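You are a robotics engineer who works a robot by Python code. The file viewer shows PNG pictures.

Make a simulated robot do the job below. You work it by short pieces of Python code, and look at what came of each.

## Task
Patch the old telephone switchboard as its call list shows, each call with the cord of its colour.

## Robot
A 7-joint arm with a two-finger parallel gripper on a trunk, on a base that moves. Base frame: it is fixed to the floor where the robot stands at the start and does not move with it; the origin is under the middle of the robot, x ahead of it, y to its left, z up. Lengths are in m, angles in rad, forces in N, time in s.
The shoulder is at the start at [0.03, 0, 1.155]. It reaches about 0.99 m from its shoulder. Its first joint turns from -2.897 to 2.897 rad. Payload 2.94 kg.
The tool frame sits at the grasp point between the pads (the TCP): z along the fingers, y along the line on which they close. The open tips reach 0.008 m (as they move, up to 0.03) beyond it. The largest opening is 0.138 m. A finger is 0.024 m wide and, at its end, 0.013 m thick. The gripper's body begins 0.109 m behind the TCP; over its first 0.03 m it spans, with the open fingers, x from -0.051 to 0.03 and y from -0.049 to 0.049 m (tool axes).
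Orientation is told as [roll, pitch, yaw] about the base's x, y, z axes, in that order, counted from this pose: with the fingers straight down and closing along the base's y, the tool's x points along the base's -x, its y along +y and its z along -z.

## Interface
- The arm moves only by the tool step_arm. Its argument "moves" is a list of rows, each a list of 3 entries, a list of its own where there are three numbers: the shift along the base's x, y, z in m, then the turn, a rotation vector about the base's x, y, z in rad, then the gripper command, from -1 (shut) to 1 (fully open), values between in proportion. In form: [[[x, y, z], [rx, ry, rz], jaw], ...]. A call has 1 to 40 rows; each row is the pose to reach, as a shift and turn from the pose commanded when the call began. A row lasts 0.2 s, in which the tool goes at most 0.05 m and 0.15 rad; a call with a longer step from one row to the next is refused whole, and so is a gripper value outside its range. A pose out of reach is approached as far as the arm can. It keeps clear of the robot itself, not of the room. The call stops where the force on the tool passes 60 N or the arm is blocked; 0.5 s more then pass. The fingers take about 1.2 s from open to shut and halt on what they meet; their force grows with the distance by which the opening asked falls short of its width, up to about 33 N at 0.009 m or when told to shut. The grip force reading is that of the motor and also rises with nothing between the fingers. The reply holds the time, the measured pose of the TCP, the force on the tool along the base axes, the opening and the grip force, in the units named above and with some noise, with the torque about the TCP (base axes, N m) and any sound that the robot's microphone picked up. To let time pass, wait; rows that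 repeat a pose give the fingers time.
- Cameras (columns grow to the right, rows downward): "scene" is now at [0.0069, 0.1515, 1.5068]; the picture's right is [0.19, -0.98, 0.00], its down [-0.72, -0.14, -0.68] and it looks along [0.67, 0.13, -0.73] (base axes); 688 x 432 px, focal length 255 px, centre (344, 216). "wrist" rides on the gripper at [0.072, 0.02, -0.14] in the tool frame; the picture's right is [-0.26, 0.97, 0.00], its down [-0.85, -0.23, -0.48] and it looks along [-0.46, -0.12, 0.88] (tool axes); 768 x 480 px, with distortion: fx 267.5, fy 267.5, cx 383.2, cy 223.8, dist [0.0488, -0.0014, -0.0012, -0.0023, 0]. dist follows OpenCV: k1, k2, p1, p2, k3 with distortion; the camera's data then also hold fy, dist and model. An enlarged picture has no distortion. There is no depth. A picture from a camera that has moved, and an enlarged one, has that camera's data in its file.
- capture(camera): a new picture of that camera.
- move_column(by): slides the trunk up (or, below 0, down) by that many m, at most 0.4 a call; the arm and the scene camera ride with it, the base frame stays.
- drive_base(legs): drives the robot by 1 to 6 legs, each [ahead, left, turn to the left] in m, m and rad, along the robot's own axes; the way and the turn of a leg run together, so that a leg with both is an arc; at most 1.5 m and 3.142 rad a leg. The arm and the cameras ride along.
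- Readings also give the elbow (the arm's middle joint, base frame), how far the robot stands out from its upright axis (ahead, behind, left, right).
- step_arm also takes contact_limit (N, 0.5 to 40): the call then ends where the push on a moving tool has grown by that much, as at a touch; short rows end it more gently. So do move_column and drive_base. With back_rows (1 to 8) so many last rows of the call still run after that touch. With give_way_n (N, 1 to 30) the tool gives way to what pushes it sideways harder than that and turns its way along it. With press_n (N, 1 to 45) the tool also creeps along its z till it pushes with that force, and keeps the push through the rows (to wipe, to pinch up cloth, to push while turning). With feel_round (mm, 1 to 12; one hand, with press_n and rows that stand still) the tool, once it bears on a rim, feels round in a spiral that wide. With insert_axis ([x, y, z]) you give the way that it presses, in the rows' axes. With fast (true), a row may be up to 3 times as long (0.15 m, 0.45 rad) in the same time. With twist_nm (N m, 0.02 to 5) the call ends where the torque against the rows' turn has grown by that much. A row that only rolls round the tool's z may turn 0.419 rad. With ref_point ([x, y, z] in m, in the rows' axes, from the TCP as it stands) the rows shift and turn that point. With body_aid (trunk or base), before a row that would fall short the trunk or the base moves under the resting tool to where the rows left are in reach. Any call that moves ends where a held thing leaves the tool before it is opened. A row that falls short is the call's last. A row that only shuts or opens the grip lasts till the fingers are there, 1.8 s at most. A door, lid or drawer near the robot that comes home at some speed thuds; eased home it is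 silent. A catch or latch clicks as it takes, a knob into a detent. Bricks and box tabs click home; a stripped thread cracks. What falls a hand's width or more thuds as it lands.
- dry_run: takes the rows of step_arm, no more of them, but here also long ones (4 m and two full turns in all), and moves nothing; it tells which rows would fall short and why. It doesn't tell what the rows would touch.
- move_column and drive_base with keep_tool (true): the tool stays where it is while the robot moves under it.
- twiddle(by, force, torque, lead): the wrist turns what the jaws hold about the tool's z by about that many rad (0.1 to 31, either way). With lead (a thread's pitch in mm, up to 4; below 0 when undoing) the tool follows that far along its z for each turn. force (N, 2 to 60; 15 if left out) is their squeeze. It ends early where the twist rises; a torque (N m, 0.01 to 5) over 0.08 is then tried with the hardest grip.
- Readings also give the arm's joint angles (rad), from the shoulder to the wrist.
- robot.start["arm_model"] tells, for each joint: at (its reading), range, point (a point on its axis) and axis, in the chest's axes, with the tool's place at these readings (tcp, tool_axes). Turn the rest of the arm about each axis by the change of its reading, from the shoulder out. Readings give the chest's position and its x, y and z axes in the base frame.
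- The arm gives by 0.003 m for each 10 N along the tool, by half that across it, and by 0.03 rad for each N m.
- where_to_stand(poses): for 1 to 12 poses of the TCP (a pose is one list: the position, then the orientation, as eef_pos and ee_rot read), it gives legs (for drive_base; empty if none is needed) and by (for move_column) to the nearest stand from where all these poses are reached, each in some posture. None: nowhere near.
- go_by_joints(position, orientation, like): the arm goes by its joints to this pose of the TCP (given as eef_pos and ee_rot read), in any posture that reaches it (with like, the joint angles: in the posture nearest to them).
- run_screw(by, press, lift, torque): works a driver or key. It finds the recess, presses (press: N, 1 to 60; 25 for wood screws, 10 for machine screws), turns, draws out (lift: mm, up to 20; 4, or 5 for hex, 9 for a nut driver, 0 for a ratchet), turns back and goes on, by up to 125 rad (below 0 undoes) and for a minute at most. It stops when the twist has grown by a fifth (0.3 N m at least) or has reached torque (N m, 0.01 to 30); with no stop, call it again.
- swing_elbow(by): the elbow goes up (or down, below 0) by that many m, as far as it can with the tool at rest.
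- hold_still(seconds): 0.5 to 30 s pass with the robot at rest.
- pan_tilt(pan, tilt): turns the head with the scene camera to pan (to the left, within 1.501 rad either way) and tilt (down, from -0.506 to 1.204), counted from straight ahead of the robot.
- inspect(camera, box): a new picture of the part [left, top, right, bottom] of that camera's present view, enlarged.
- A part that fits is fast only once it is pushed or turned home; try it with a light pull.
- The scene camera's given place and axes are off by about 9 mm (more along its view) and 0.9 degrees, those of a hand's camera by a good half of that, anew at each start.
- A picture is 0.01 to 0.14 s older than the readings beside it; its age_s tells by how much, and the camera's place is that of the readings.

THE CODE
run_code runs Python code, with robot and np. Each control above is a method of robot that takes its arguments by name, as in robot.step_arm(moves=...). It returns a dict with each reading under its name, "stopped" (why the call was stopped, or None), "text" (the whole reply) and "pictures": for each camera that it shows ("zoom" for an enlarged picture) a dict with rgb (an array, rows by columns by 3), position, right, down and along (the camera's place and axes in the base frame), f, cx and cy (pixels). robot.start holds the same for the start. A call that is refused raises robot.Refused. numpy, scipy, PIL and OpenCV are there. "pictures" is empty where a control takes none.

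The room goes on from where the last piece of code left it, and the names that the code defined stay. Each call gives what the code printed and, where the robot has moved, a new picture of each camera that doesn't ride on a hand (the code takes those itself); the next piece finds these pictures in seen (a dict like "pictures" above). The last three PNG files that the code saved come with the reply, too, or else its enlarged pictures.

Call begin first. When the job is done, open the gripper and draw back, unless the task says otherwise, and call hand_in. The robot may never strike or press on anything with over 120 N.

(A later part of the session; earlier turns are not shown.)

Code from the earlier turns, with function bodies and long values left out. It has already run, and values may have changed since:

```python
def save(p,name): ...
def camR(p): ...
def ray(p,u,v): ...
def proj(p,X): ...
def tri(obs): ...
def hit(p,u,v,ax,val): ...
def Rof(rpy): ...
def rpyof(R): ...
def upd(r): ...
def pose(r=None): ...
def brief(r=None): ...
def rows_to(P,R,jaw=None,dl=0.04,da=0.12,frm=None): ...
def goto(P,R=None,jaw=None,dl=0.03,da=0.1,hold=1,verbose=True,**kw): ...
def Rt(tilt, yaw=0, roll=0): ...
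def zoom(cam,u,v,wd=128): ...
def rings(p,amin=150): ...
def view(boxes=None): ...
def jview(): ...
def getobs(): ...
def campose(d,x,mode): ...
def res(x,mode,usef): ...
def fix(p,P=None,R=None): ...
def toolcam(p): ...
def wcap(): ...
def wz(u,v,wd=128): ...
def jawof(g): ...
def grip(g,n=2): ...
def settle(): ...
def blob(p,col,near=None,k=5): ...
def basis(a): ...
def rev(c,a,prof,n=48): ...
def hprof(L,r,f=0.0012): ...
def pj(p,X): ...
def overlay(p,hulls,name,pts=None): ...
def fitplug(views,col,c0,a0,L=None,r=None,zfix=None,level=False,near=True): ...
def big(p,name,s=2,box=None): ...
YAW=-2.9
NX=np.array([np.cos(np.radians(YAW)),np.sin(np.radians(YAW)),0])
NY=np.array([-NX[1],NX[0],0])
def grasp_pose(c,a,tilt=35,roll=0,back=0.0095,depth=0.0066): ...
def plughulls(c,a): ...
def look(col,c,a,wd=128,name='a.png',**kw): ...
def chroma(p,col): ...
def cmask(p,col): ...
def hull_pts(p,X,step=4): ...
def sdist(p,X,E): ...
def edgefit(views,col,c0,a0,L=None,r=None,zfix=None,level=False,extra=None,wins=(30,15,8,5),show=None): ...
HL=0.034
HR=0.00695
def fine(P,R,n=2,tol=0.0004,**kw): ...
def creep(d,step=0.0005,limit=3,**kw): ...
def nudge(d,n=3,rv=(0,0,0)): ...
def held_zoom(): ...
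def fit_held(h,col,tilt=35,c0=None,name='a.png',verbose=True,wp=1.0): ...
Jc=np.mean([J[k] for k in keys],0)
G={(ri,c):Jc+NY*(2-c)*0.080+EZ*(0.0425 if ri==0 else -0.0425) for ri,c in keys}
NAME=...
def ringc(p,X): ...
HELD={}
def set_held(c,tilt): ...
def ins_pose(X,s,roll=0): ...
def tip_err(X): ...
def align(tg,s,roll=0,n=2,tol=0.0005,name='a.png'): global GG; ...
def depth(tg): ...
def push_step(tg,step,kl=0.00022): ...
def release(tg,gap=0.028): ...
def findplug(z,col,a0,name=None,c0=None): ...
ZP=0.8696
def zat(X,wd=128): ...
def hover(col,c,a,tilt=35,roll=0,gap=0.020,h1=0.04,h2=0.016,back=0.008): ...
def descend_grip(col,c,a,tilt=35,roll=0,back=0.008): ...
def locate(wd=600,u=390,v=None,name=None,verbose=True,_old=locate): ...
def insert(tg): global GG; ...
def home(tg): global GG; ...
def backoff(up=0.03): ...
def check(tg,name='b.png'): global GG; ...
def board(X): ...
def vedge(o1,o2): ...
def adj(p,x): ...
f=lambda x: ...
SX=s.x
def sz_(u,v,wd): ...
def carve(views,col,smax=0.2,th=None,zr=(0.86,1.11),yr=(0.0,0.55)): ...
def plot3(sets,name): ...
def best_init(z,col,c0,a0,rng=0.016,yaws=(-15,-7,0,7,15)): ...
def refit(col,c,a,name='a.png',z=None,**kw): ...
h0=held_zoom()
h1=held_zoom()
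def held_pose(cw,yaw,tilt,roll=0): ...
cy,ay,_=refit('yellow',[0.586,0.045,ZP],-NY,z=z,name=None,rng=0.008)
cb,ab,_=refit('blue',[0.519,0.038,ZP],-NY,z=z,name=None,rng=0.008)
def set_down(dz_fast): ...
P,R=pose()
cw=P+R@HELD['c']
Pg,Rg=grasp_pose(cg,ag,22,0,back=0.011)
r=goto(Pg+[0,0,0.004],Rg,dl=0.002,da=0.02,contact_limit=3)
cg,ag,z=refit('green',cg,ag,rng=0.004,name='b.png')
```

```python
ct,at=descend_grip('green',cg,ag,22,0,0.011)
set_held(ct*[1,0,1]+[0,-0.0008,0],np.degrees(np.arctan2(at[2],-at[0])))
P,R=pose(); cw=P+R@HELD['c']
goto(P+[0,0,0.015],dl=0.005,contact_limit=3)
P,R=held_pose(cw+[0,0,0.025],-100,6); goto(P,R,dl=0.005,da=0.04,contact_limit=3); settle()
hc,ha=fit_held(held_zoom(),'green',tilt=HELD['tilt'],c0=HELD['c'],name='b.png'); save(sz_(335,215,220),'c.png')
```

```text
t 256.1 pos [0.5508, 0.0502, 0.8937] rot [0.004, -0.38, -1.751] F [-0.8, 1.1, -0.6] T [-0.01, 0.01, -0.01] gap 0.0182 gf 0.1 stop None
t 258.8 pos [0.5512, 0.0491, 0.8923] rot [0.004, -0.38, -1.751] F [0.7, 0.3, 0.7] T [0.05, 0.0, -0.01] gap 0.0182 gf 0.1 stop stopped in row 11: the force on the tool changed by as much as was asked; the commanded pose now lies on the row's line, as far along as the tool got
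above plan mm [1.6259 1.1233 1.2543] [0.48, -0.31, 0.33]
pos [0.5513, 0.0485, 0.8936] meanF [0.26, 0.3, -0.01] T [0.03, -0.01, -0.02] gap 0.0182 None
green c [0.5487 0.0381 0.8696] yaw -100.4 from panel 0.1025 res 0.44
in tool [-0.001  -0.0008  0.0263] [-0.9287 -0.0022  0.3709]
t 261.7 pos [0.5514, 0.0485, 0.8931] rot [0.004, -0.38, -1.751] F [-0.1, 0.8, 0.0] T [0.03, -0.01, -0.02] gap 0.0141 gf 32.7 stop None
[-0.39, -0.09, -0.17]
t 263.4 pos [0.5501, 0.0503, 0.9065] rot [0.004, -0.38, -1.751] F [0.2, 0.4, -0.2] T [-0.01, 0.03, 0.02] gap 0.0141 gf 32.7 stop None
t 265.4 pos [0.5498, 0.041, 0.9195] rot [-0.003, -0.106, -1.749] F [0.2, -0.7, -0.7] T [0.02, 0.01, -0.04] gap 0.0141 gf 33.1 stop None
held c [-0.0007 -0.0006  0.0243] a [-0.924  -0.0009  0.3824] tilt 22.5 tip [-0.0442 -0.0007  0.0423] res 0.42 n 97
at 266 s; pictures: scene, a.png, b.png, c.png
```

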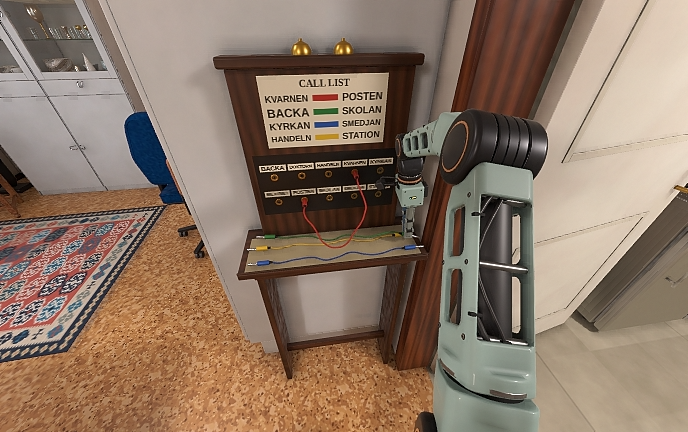

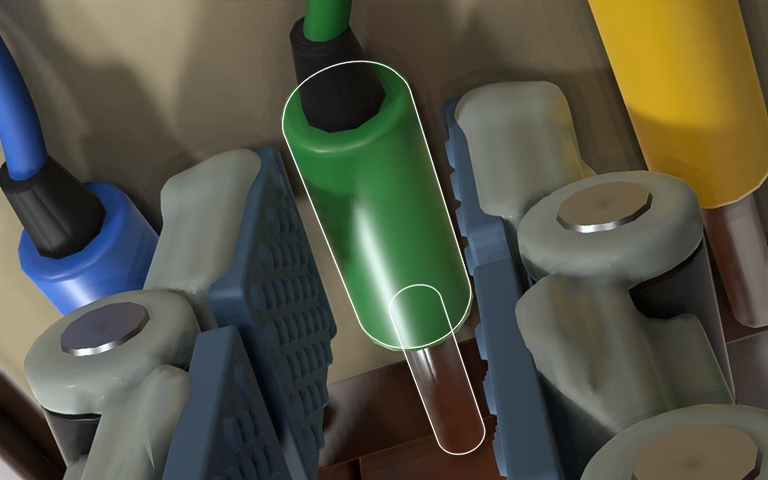

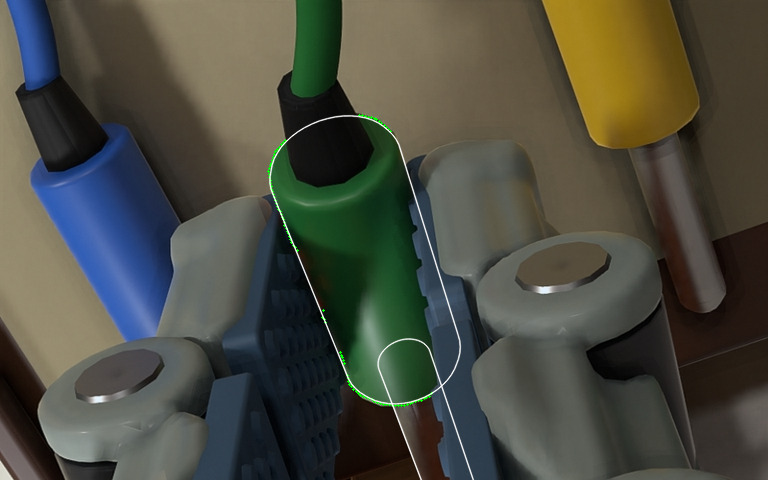

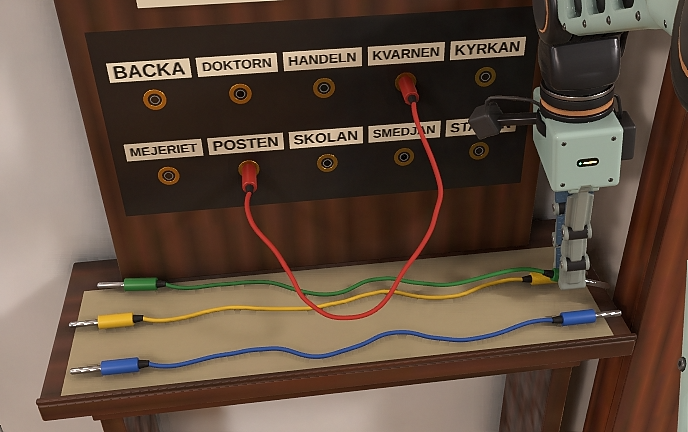

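```python
set_held([-0.0008,-0.0008,0.0252],22)
def via(s,y,z,yaw,tilt,roll=0,lim=3,dl=0.01):
    cw=Jc-NX*s+NY*(y-Jc[1]); cw=cw+NY*(y-cw[1]); cw[2]=z
    P,R=held_pose(cw,yaw,tilt,roll); r=goto(P,R,dl=dl,da=0.06,contact_limit=lim)
    if r['stopped']: raise Exception('stopped')
via(0.12,0.06,0.915,-75,6); via(0.14,0.085,0.95,-40,12); via(0.17,0.11,1.00,-10,22); settle()
save(sz_(335,215,220),'a.png')
via(0.19,0.20,1.02,YAW,22); settle(); save(sz_(335,215,220),'b.png'); save(wcap(),'c.png')
```

```text
t 268.2 pos [0.5339, 0.0637, 0.9417] rot [-0.002, -0.105, -1.305] F [0.2, -0.2, -0.7] T [-0.02, 0.02, 0.0] gap 0.0141 gf 32.7 stop None
t 270.8 pos [0.5088, 0.0905, 0.9738] rot [-0.002, -0.209, -0.697] F [0.0, 0.2, -0.5] T [-0.04, 0.01, -0.01] gap 0.0141 gf 33.5 stop None
t 274.0 pos [0.4754, 0.1133, 1.0239] rot [0.002, -0.385, -0.179] F [-0.3, -0.3, -0.2] T [0.01, 0.0, -0.05] gap 0.0141 gf 33.3 stop None
t 279.0 pos [0.4582, 0.1991, 1.0428] rot [0.002, -0.386, -0.048] F [-0.2, 0.1, -0.1] T [-0.04, -0.03, 0.0] gap 0.0141 gf 32.4 stop None
at 279 s; pictures: scene, a.png, b.png, c.png
```

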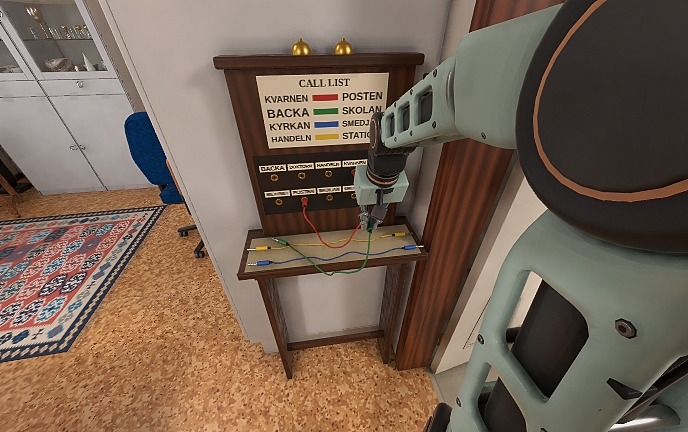

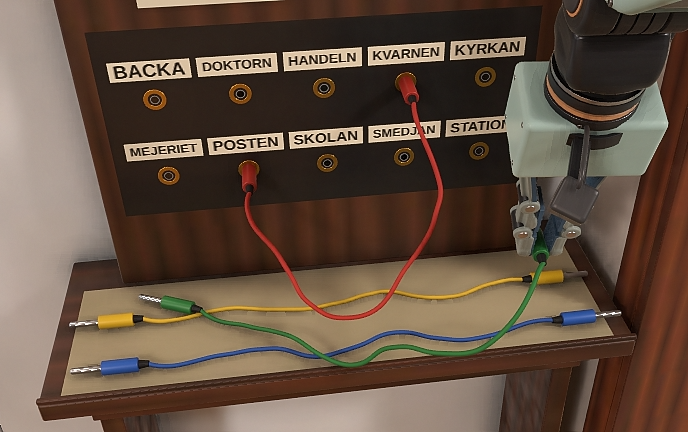

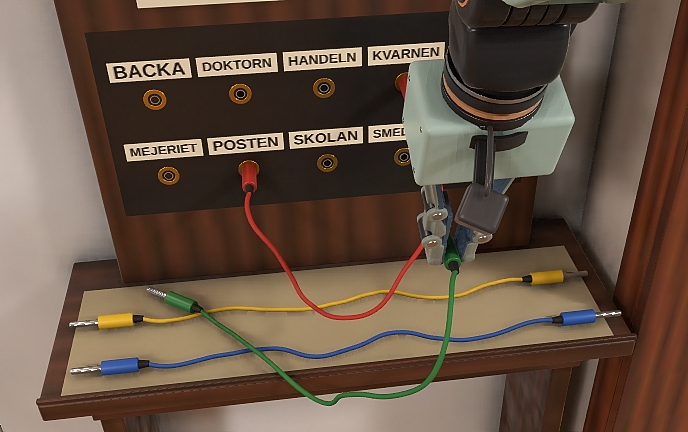

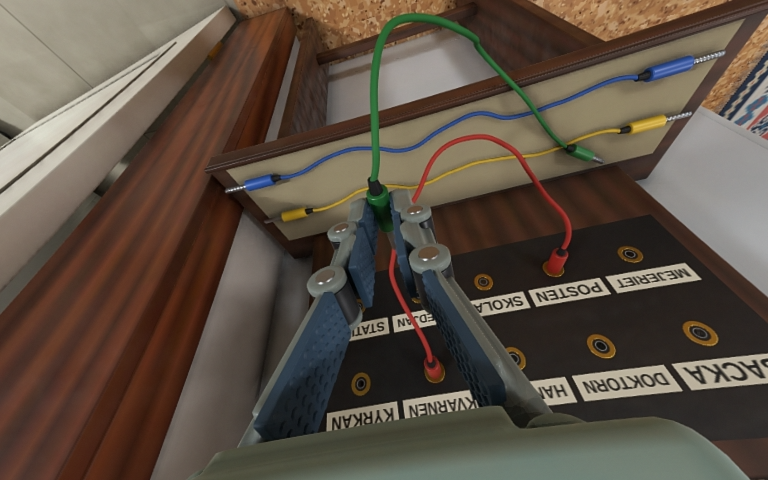

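```python
tg=NAME['SKOLAN']
via(0.17,0.275,1.015,YAW,22)
P,R=ins_pose(G[tg],0.03); r=goto(P,R,dl=0.01,contact_limit=3); settle()
GG=locate(name='a.png'); tip_err(GG[tg]); fit_held(wz(385,215,128),'green',tilt=22,c0=HELD['c'],name='b.png'); save(sz_(315,225,200),'c.png')
```

```text
t 283.1 pos [0.4822, 0.2766, 1.0377] rot [-0.001, -0.385, -0.051] F [0.4, -0.4, -0.7] T [0.02, -0.01, -0.01] gap 0.0141 gf 32.8 stop None
t 287.4 pos [0.5765, 0.2767, 1.0213] rot [0.002, -0.386, -0.049] F [-0.1, -0.1, -0.3] T [-0.01, -0.01, 0.01] gap 0.0141 gf 32.7 stop None
rings 4 shift mm [ 0.31 -0.34  0.29] rot [0.0018 0.0014 0.0018] res px 0.24
tip: out 29.7 left 1.8 up 1.0 mm; axis left 0.1 up 0.1 deg
held c [-0.0001 -0.0004  0.0231] a [-0.9151 -0.0034  0.4032] tilt 23.8 tip [-0.0431 -0.0006  0.0421] res 0.21 n 115
at 288 s; pictures: scene, a.png, b.png, c.png
```

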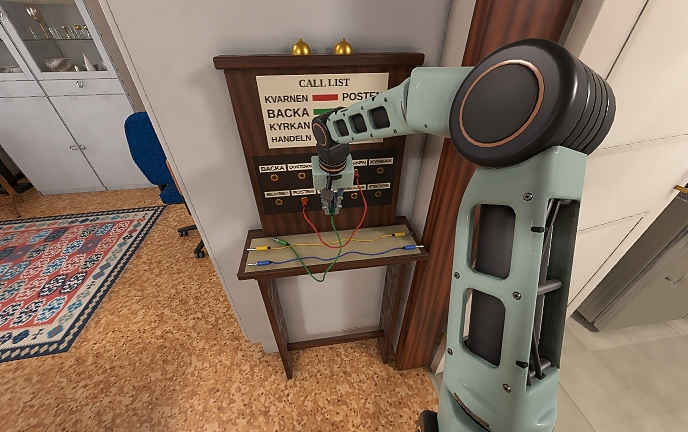

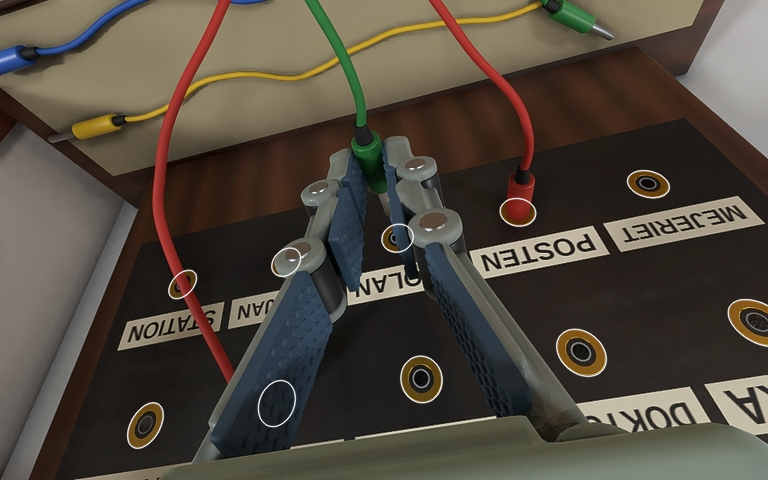

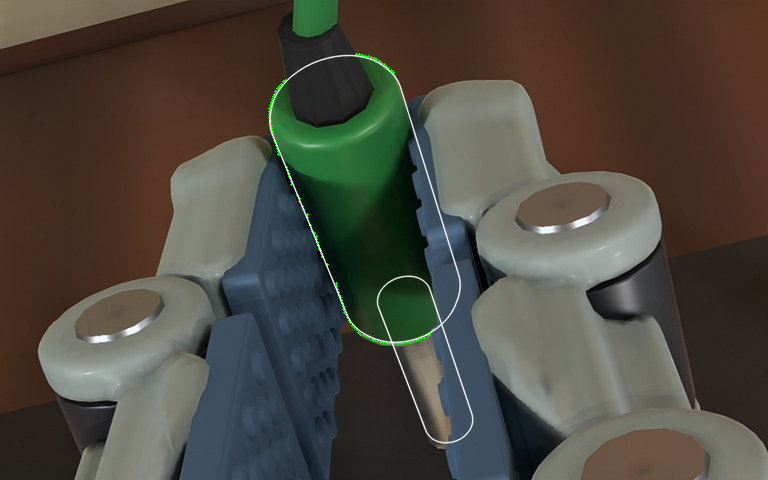

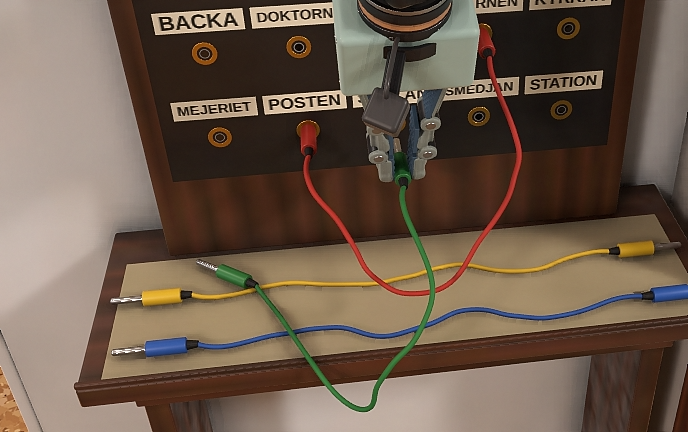

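```python
def held_zoom(): return wz(385,205 if HELD['tilt']>30 else 215,128)
def feed(tg,roll=0):
    global GG
    align(tg,0.005,roll,n=1); 
    for i in range(3):
        d=tip_err(GG[tg]); lat=d-NX*(d@NX); goal=-0.002
        if i and np.linalg.norm(lat)<0.0005: break
        nudge(-lat+NX*(goal-d@NX)); GG=locate(name='a.png')
    tip_err(GG[tg]); save(held_zoom(),'b.png')
    for i in range(6):
        f=push_step(tg,0.0015)
        if f>5: break
    GG=locate(); d=tip_err(GG[tg]); save(held_zoom(),'c.png'); return d@NX
dd=feed(tg)
```

```text
rings 4 shift mm [ 1.65 -1.34 -0.02] rot [0.0018 0.0015 0.0021] res px 0.22
tip: out 5.3 left -1.2 up -0.8 mm; axis left 0.1 up 0.1 deg
tip: out 5.3 left -1.2 up -0.8 mm; axis left 0.1 up 0.1 deg
pos [0.6058, 0.2728, 1.0187] meanF [0.33, -0.03, -0.34] T [0.04, -0.01, -0.01] gap 0.0141 None
rings 5 shift mm [ 1.77 -1.05 -1.17] rot [0.0018 0.0022 0.0019] res px 0.18
tip: out 1.8 left -0.1 up -0.0 mm; axis left 0.1 up 0.1 deg
tip: out 1.8 left -0.1 up -0.0 mm; axis left 0.1 up 0.1 deg
depth -2.2 Fax -0.2 Fleft -0.2 Fup -0.4 gap 0.0141 [-0.01, -0.03, 0.01] None []
depth -0.9 Fax -0.4 Fleft -0.4 Fup 0.3 gap 0.0141 [0.0, 0.01, 0.03] None []
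depth -0.1 Fax -0.1 Fleft 0.4 Fup -0.1 gap 0.0141 [0.0, 0.02, -0.01] None []
depth 1.6 Fax 0.3 Fleft -0.7 Fup 0.0 gap 0.0141 [-0.06, -0.03, -0.06] None []
depth 3.2 Fax 0.3 Fleft -0.9 Fup 0.1 gap 0.0141 [0.01, -0.02, -0.03] None []
depth 5.8 Fax 0.3 Fleft -0.2 Fup -0.1 gap 0.0141 [0.0, -0.01, -0.03] None []
rings 5 shift mm [ 0.42 -0.15 -0.32] rot [0.001  0.0012 0.001 ] res px 0.17
tip: out -7.2 left 0.1 up -0.2 mm; axis left 0.0 up -0.3 deg
at 298 s; pictures: scene, a.png, b.png, c.png
```

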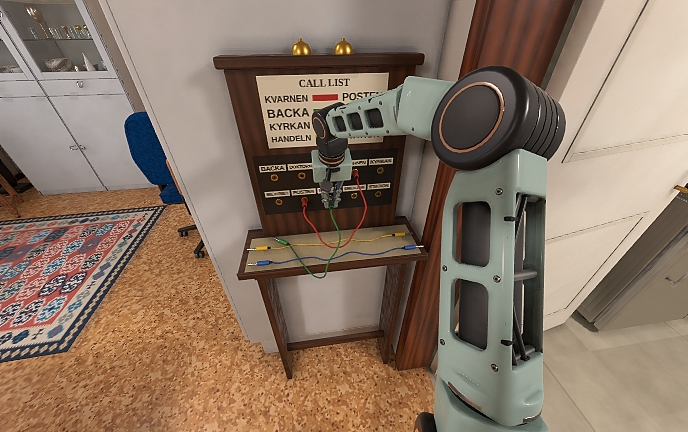

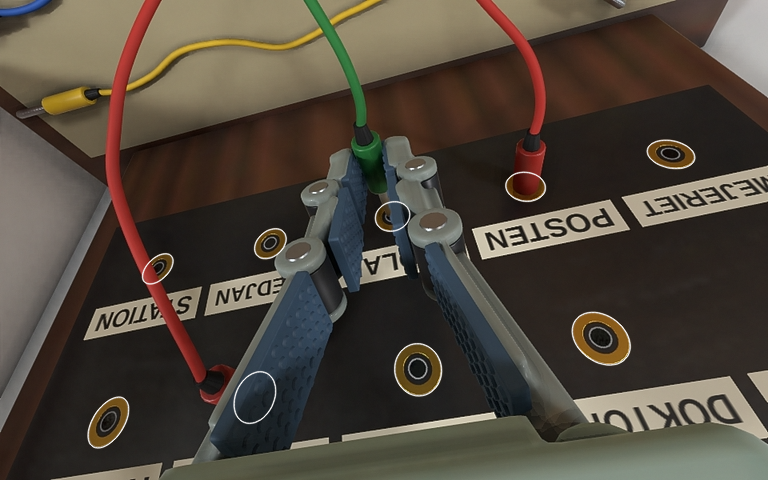

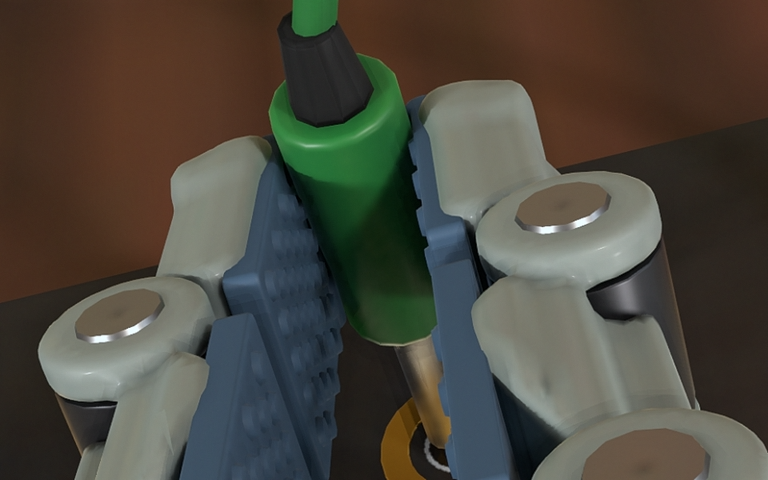

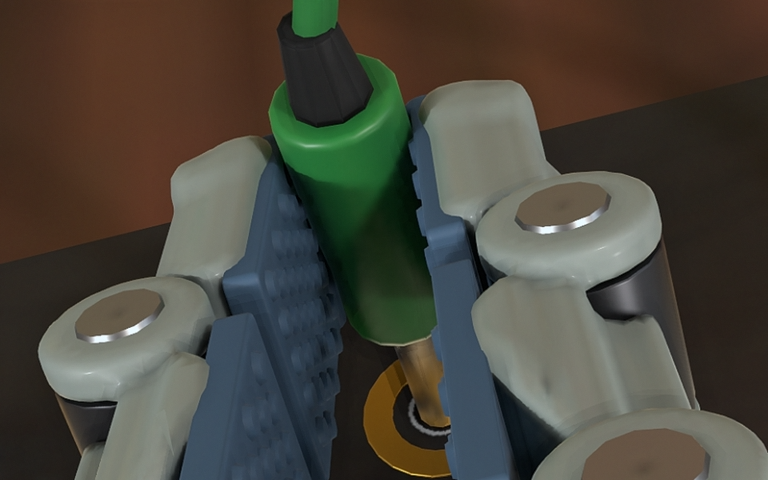

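```python
dd=home(tg)
if dd>0.0282:
    release(tg,0.026); backoff(); check(tg); save(sz_(315,225,200),'a.png')
```

```text
depth 9.9 Fax 0.4 Fleft -0.4 Fup 0.1 gap 0.0141 [-0.01, 0.0, 0.0] None []
depth 11.8 Fax 2.7 Fleft 0.1 Fup 1.1 gap 0.0141 [-0.01, -0.04, -0.04] None []
depth 16.6 Fax 2.5 Fleft 0.5 Fup -1.0 gap 0.0141 [0.03, 0.08, 0.04] None []
depth 16.6 Fax 2.6 Fleft 0.7 Fup 0.8 gap 0.0141 [0.02, -0.01, 0.04] None []
depth 19.6 Fax 7.6 Fleft -0.6 Fup 0.2 gap 0.0141 [-0.01, 0.17, -0.03] None []
depth 21.5 Fax 9.6 Fleft -0.6 Fup -0.1 gap 0.0141 [0.0, 0.19, -0.01] None []
depth 25.1 Fax 8.0 Fleft -0.3 Fup -0.3 gap 0.0141 [-0.01, 0.2, 0.03] None []
depth 28.3 Fax 8.4 Fleft 0.3 Fup -1.7 gap 0.0141 [0.02, 0.26, 0.03] None []
depth 28.7 Fax 7.7 Fleft -0.2 Fup -0.1 gap 0.0141 [-0.01, 0.19, -0.01] None ['heard: snap']
depth 30.1 Fax 11.2 Fleft 0.8 Fup 0.3 gap 0.0141 [-0.02, 0.17, 0.01] None []
depth 30.2 Fax 15.6 Fleft -0.5 Fup 0.2 gap 0.0141 [-0.02, 0.27, -0.02] None []
rings 6 shift mm [ 0.36  0.49 -0.46] rot [0.0018 0.0032 0.0013] res px 0.14
tip: out -30.4 left -0.2 up -0.6 mm; axis left -0.1 up -1.1 deg
depth 30.3 Fax 5.2 Fleft -1.5 Fup -0.5 gap 0.0141 [0.04, 0.16, -0.01] None []
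depth 30.3 Fax 0.4 Fleft 0.1 Fup -0.6 gap 0.0141 [0.03, 0.09, 0.02] None []
t 316.2 pos [0.6371, 0.273, 1.0203] rot [-0.002, -0.38, -0.053] F [0.6, 0.1, -0.4] T [0.0, 0.01, 0.03] gap 0.0256 gf 0.0 stop None
t 318.2 pos [0.6212, 0.2724, 1.0484] rot [-0.001, -0.38, -0.053] F [0.8, 0.1, -0.6] T [-0.01, -0.04, -0.03] gap 0.0256 gf 0.0 stop None
t 319.5 pos [0.5706, 0.2758, 1.0577] rot [0.0, -0.38, -0.052] F [1.1, -0.3, 0.1] T [0.03, 0.02, -0.01] gap 0.0256 gf 0.0 stop None
rings 6 shift mm [-0.16 -0.16 -0.4 ] rot [-0.0009  0.0013  0.0004] res px 0.23
at 320 s; pictures: scene, c.png, b.png, a.png
```

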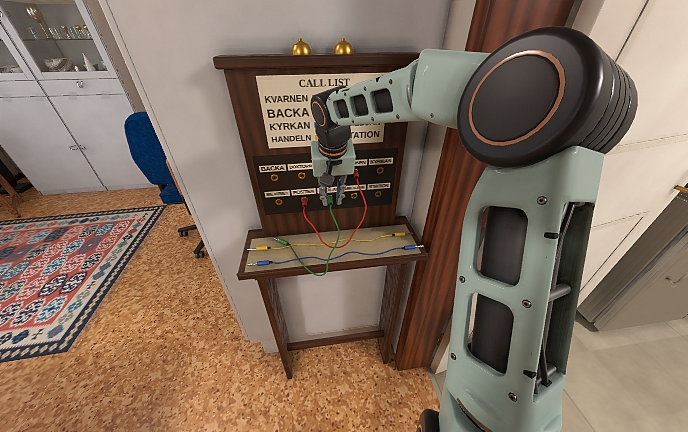

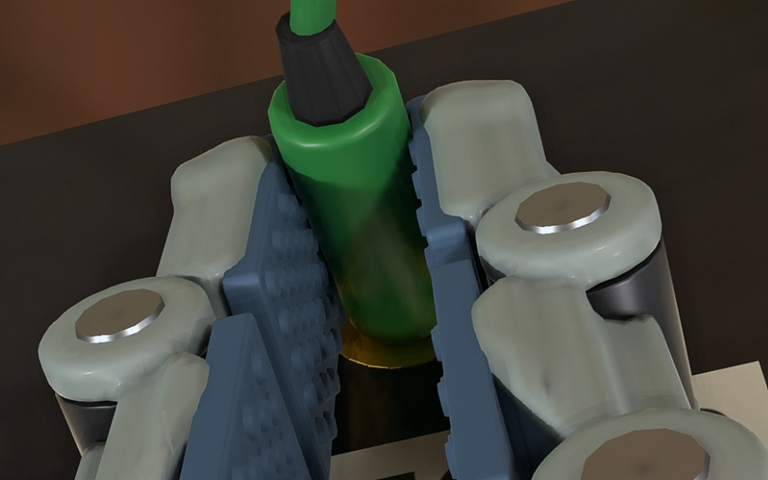

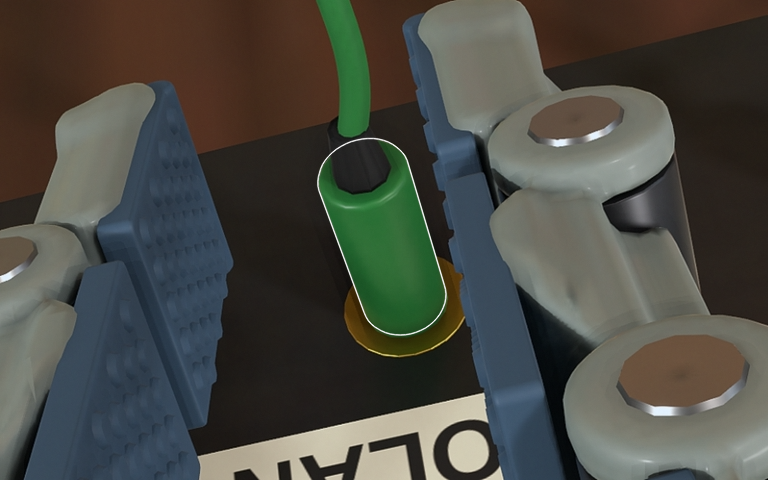

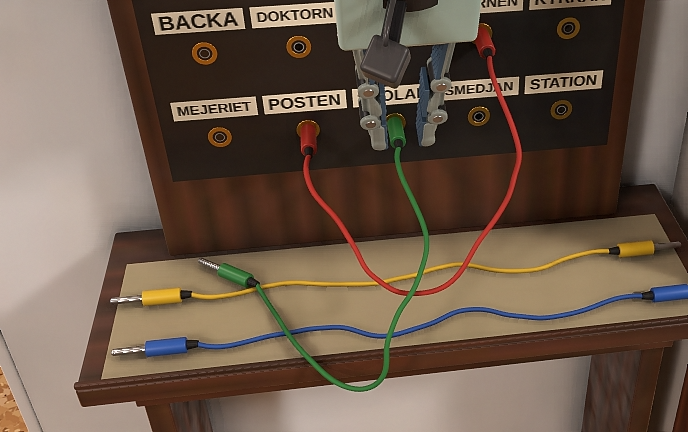

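```python
goto([0.50,0.30,1.08],Rt(22,YAW),dl=0.015); goto([0.53,0.46,1.05],Rt(15,5),dl=0.015); goto([0.56,0.47,0.97],Rt(10,10),dl=0.015,contact_limit=3); settle()
w=wcap(); save(w,'b.png'); c0=hit(adj(seen['scene'],SX),283,242,2,ZP); print(c0)
z=zat(c0,200); cg,ag,z=refit('green',c0,[0.64,0.77,0],z=z,rng=0.02)
```

```text
t 321.7 pos [0.5004, 0.3006, 1.0795] rot [-0.001, -0.382, -0.053] F [-0.5, -0.4, 0.0] T [-0.03, 0.02, 0.03] gap 0.0256 gf 0.0 stop None
t 324.3 pos [0.5293, 0.4571, 1.0526] rot [0.0, -0.26, 0.087] F [1.0, -0.4, -1.0] T [0.03, 0.02, 0.0] gap 0.0256 gf 0.1 stop None
t 328.3 pos [0.561, 0.4729, 0.9697] rot [0.005, -0.177, 0.179] F [0.2, -0.6, -0.1] T [-0.01, 0.01, -0.02] gap 0.0256 gf 0.0 stop None
[0.6254 0.4352 0.8696]
green c [0.6273 0.438  0.8696] yaw 58.2 from panel 0.0442 res 0.59
at 329 s; pictures: scene, b.png, a.png
```

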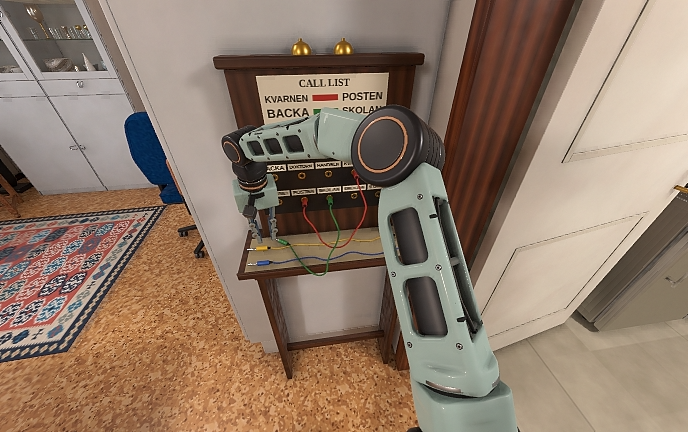

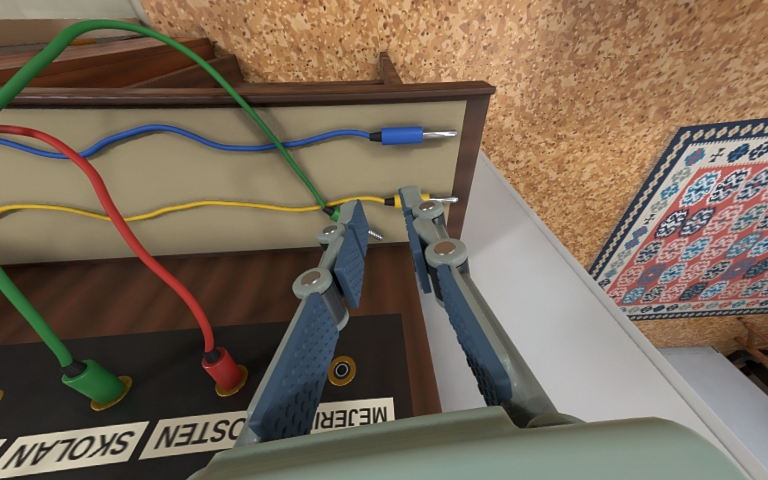

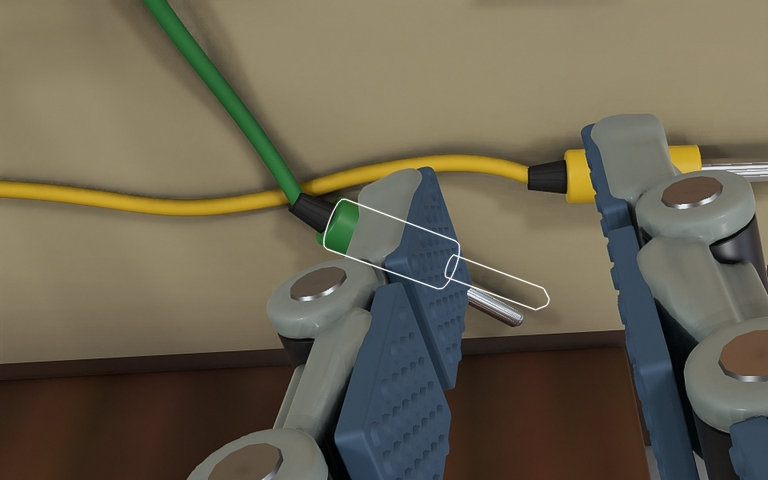

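```python
goto([0.57,0.52,0.97],Rt(10,10),dl=0.015); settle(); za=zat([0.628,0.44,ZP],128)
goto([0.575,0.45,0.96],Rt(15,35),dl=0.01,contact_limit=3); settle(); zb=zat([0.628,0.44,ZP],128)
c1,a1,_=refit('green',cg,[0.64,0.77,0],z=za,name='a.png'); c2,a2,_=refit('green',cg,[0.64,0.77,0],z=zb,name='b.png')
print(edgefit([za,zb],'green',(c1+c2)/2,(a1+a2)/2,L=HL,r=HR))
```

```text
t 330.0 pos [0.5681, 0.5183, 0.9676] rot [-0.002, -0.177, 0.169] F [-0.4, -0.7, 0.1] T [-0.01, -0.01, 0.01] gap 0.0256 gf 0.1 stop None
t 333.6 pos [0.5775, 0.4503, 0.9603] rot [0.001, -0.258, 0.612] F [-0.4, 0.1, 0.5] T [0.0, 0.03, 0.01] gap 0.0256 gf 0.0 stop None
green c [0.6267 0.4347 0.8696] yaw 49.3 from panel 0.0446 res 0.49
green c [0.6268 0.4346 0.8696] yaw 49.3 from panel 0.0446 res 0.52
(array([0.627 , 0.4346, 0.8692]), array([0.6434, 0.7653, 0.0187]), 0.034, 0.00695, 0.49932721446354833)
at 334 s; pictures: scene, a.png, b.png
```

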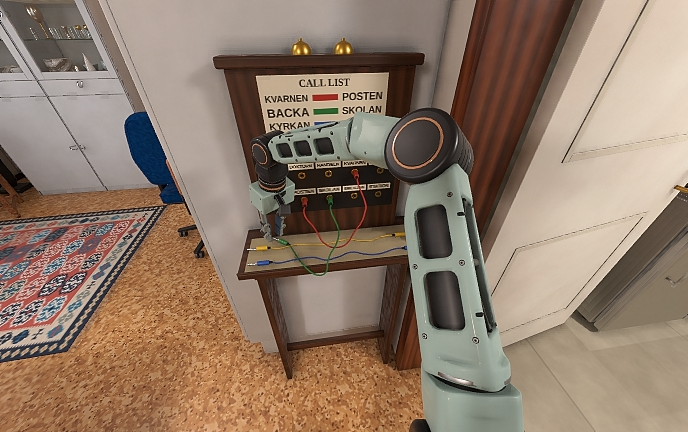

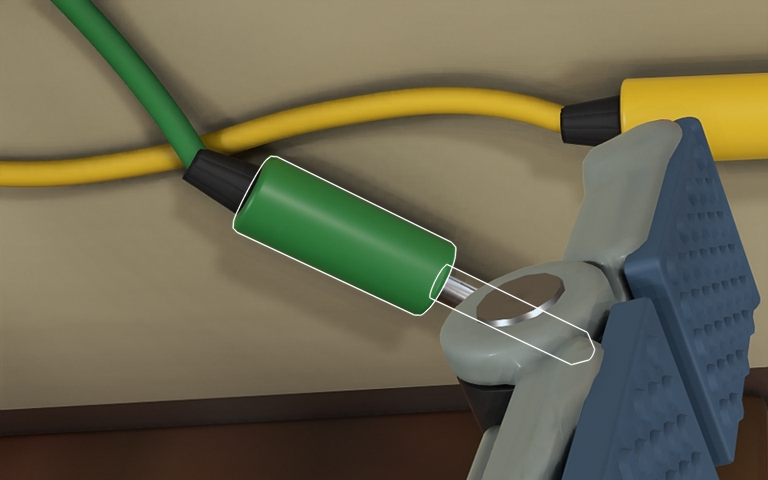

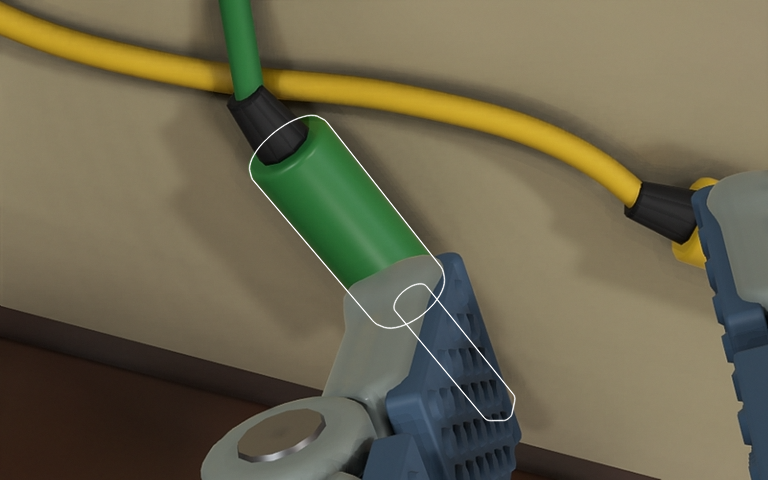

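```python
cg,ag=c2,a2
def ya(y): return np.array([np.cos(np.radians(y)),np.sin(np.radians(y)),0])
def gp(): return grasp_pose(cg+0.008*ag,ya(35),16,0,back=0.0115)
grip(0.023); Pg,Rg=gp()
r=goto(Pg+[-0.008,0.008,0.035],Rg,dl=0.004,contact_limit=3); r=goto(Pg+[0,0,0.017],Rg,dl=0.002,contact_limit=2.5); settle()
cg,ag,z=refit('green',cg,ag,rng=0.006,name=None); Pg,Rg=gp()
foot=[Pg+Rg@np.array([x,y,0.0254]) for x in (0.012,-0.012) for y in (-0.0245,-0.0115,0.0115,0.0245)]
overlay(z,plughulls(cg,ag),'a.png',foot); save(sz_(285,205,130),'b.png'); save(wcap(),'c.png')
```

```text
t 334.7 pos [0.5765, 0.4503, 0.9601] rot [0.001, -0.256, 0.614] F [0.3, 0.1, 0.5] T [-0.01, -0.03, -0.01] gap 0.0228 gf 0.0 stop None
t 338.1 pos [0.6177, 0.4435, 0.9273] rot [0.002, -0.28, 0.613] F [0.3, -0.8, 0.2] T [0.01, 0.0, -0.01] gap 0.0228 gf 0.1 stop None
t 340.9 pos [0.6258, 0.438, 0.908] rot [-0.001, -0.286, 0.607] F [0.2, -0.4, -0.4] T [0.02, 0.0, 0.02] gap 0.0228 gf 0.0 stop None
green c [0.6274 0.4342 0.8696] yaw 49.0 from panel 0.0440 res 0.75
at 341 s; pictures: scene, a.png, b.png, c.png
```

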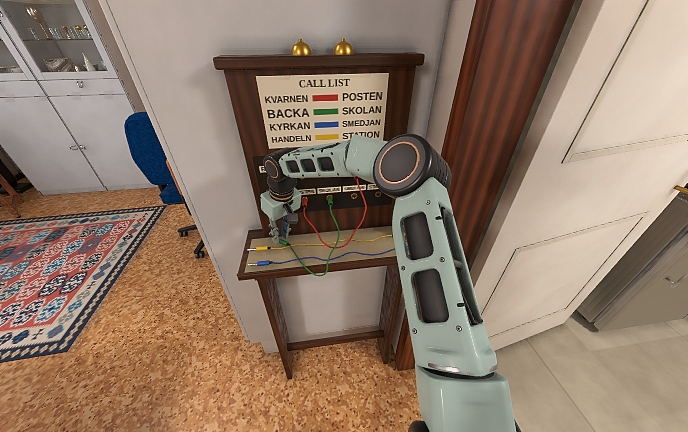

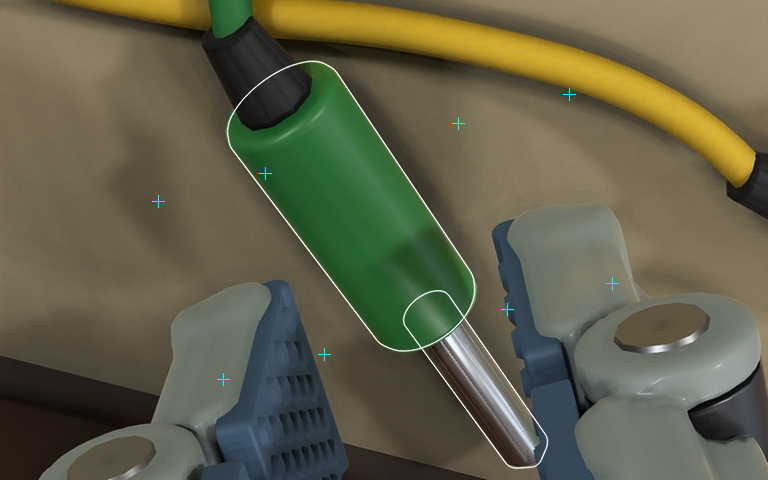

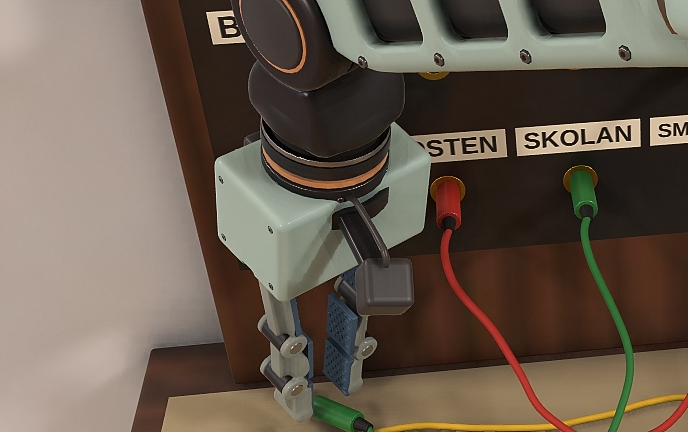

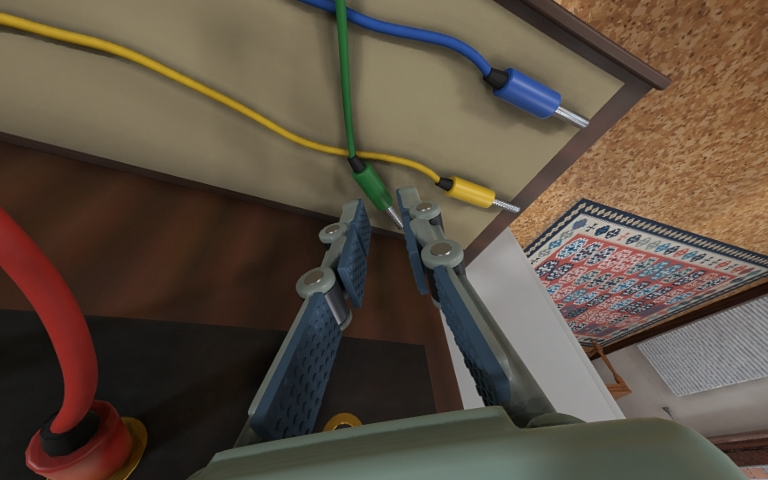

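```python
Pg=Pg-Rg[:,1]*0.001
r=creep(Pg+[0,0,0.003]-pose()[0],step=0.001,limit=2.5)
if not r['stopped']: r=creep([0,0,-0.007],step=0.0004,limit=2.5)
r=settle(); print((pose()[0]-Pg)*1e3,r['mean force']); save(held_zoom(),'a.png')
if pose()[0][2]-Pg[2]<0.003:
    nudge([0,0,0.0005]); grip(0.016); grip(0,3); r=settle(); print(r['mean force'])
    HELD['tilt']=16; hc,ha=fit_held(held_zoom(),'green',tilt=16,c0=np.array([0.007,0,0.021]),name='b.png')
```

```text
t 344.9 pos [0.6293, 0.4351, 0.8916] rot [-0.001, -0.286, 0.607] F [0.2, 0.5, 0.5] T [-0.02, 0.0, -0.02] gap 0.0228 gf 0.1 stop None
t 346.7 pos [0.6281, 0.4352, 0.8912] rot [-0.001, -0.286, 0.607] F [0.2, -0.6, 0.4] T [0.02, -0.04, 0.04] gap 0.0228 gf 0.1 stop stopped in row 7: the force on the tool changed by as much as was asked; the commanded pose now lies on the row's line, as far along as the tool got
[ 0.617  -0.1768  0.5763] [-0.07, -0.25, -0.12]
pos [0.6293, 0.4349, 0.8919] meanF [0.56, 0.32, 0.12] T [-0.02, -0.04, -0.01] gap 0.0228 None
t 349.2 pos [0.6293, 0.4349, 0.8918] rot [-0.001, -0.286, 0.607] F [0.0, 0.2, 0.8] T [0.02, 0.02, 0.02] gap 0.0156 gf 0.1 stop None
t 350.4 pos [0.6293, 0.435, 0.8918] rot [-0.001, -0.286, 0.607] F [0.5, 0.3, -0.9] T [0.05, -0.03, 0.01] gap 0.014 gf 32.8 stop None
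[-0.11, -0.21, 0.3]
held c [ 0.006  -0.0009  0.0227] a [-0.9628  0.033   0.2682] tilt 15.6 tip [-0.0393  0.0007  0.0353] res 0.48 n 119
at 351 s; pictures: scene, a.png, b.png
```

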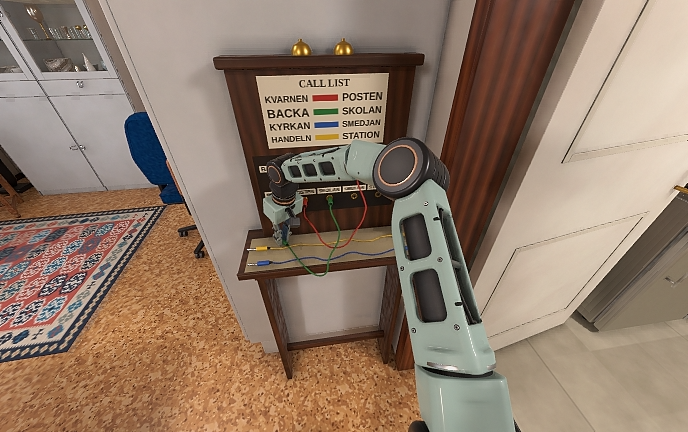

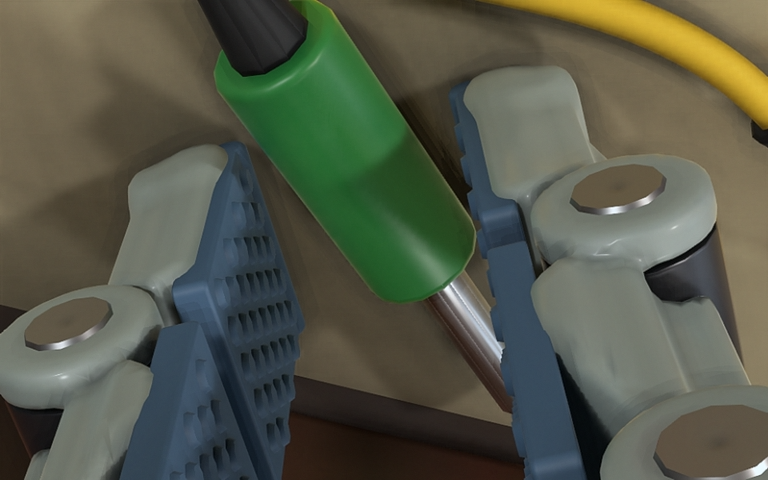

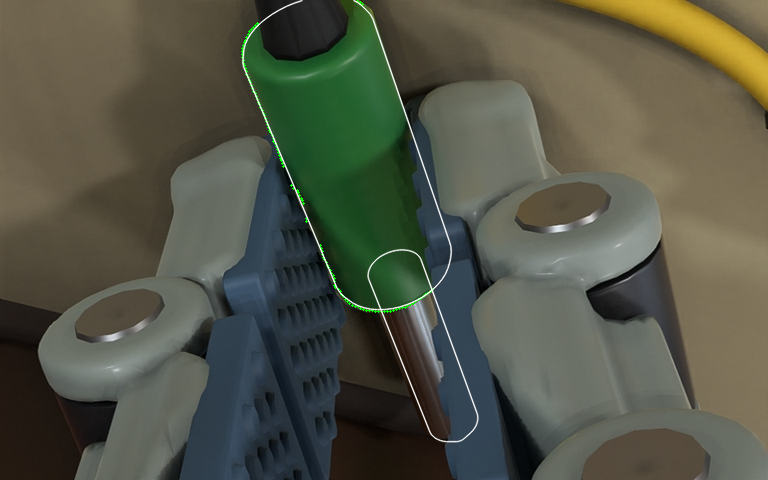

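```python
def held_zoom(): return wz(385,205 if HELD['tilt']>30 else 212,144)
set_held([0.006,-0.0008,0.0225],16.2); tg=NAME['BACKA']
via(0.06,0.445,0.895,30,16,dl=0.005); via(0.09,0.45,0.96,10,16); via(0.095,0.44,1.05,YAW,16)
P,R=ins_pose(G[tg],0.03); r=goto(P,R,dl=0.01,contact_limit=3); settle()
GG=locate(name='a.png',u=300); tip_err(GG[tg]); hc,ha=fit_held(held_zoom(),'green',tilt=16.2,c0=HELD['c'],name='b.png',wp=0.5); save(sz_(305,205,200),'c.png')
```

```text
t 352.8 pos [0.6125, 0.4455, 0.9185] rot [0.001, -0.272, 0.528] F [-0.1, -0.8, 0.8] T [0.01, -0.03, -0.01] gap 0.014 gf 32.9 stop None
t 356.2 pos [0.5798, 0.4523, 0.9836] rot [-0.001, -0.284, 0.176] F [-0.6, -0.3, -0.5] T [0.0, 0.02, 0.01] gap 0.014 gf 32.3 stop None
t 360.3 pos [0.5744, 0.4373, 1.0725] rot [0.002, -0.279, -0.058] F [0.1, -0.5, 0.2] T [-0.01, 0.0, -0.02] gap 0.014 gf 33.4 stop None
t 362.4 pos [0.5947, 0.4368, 1.104] rot [-0.003, -0.281, -0.048] F [0.0, 0.5, -0.4] T [0.0, 0.03, 0.0] gap 0.014 gf 32.9 stop None
rings 3 shift mm [ 1.53 -0.95 -0.54] rot [-0.0009  0.0023  0.0014] res px 0.12
tip: out 30.7 left 2.9 up -0.8 mm; axis left 0.1 up -0.2 deg
held c [ 0.0073 -0.0005  0.0193] a [-0.9431  0.0061  0.3324] tilt 19.4 tip [-0.037  -0.0003  0.0349] res 0.42 n 117
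at 363 s; pictures: scene, a.png, b.png, c.png
```

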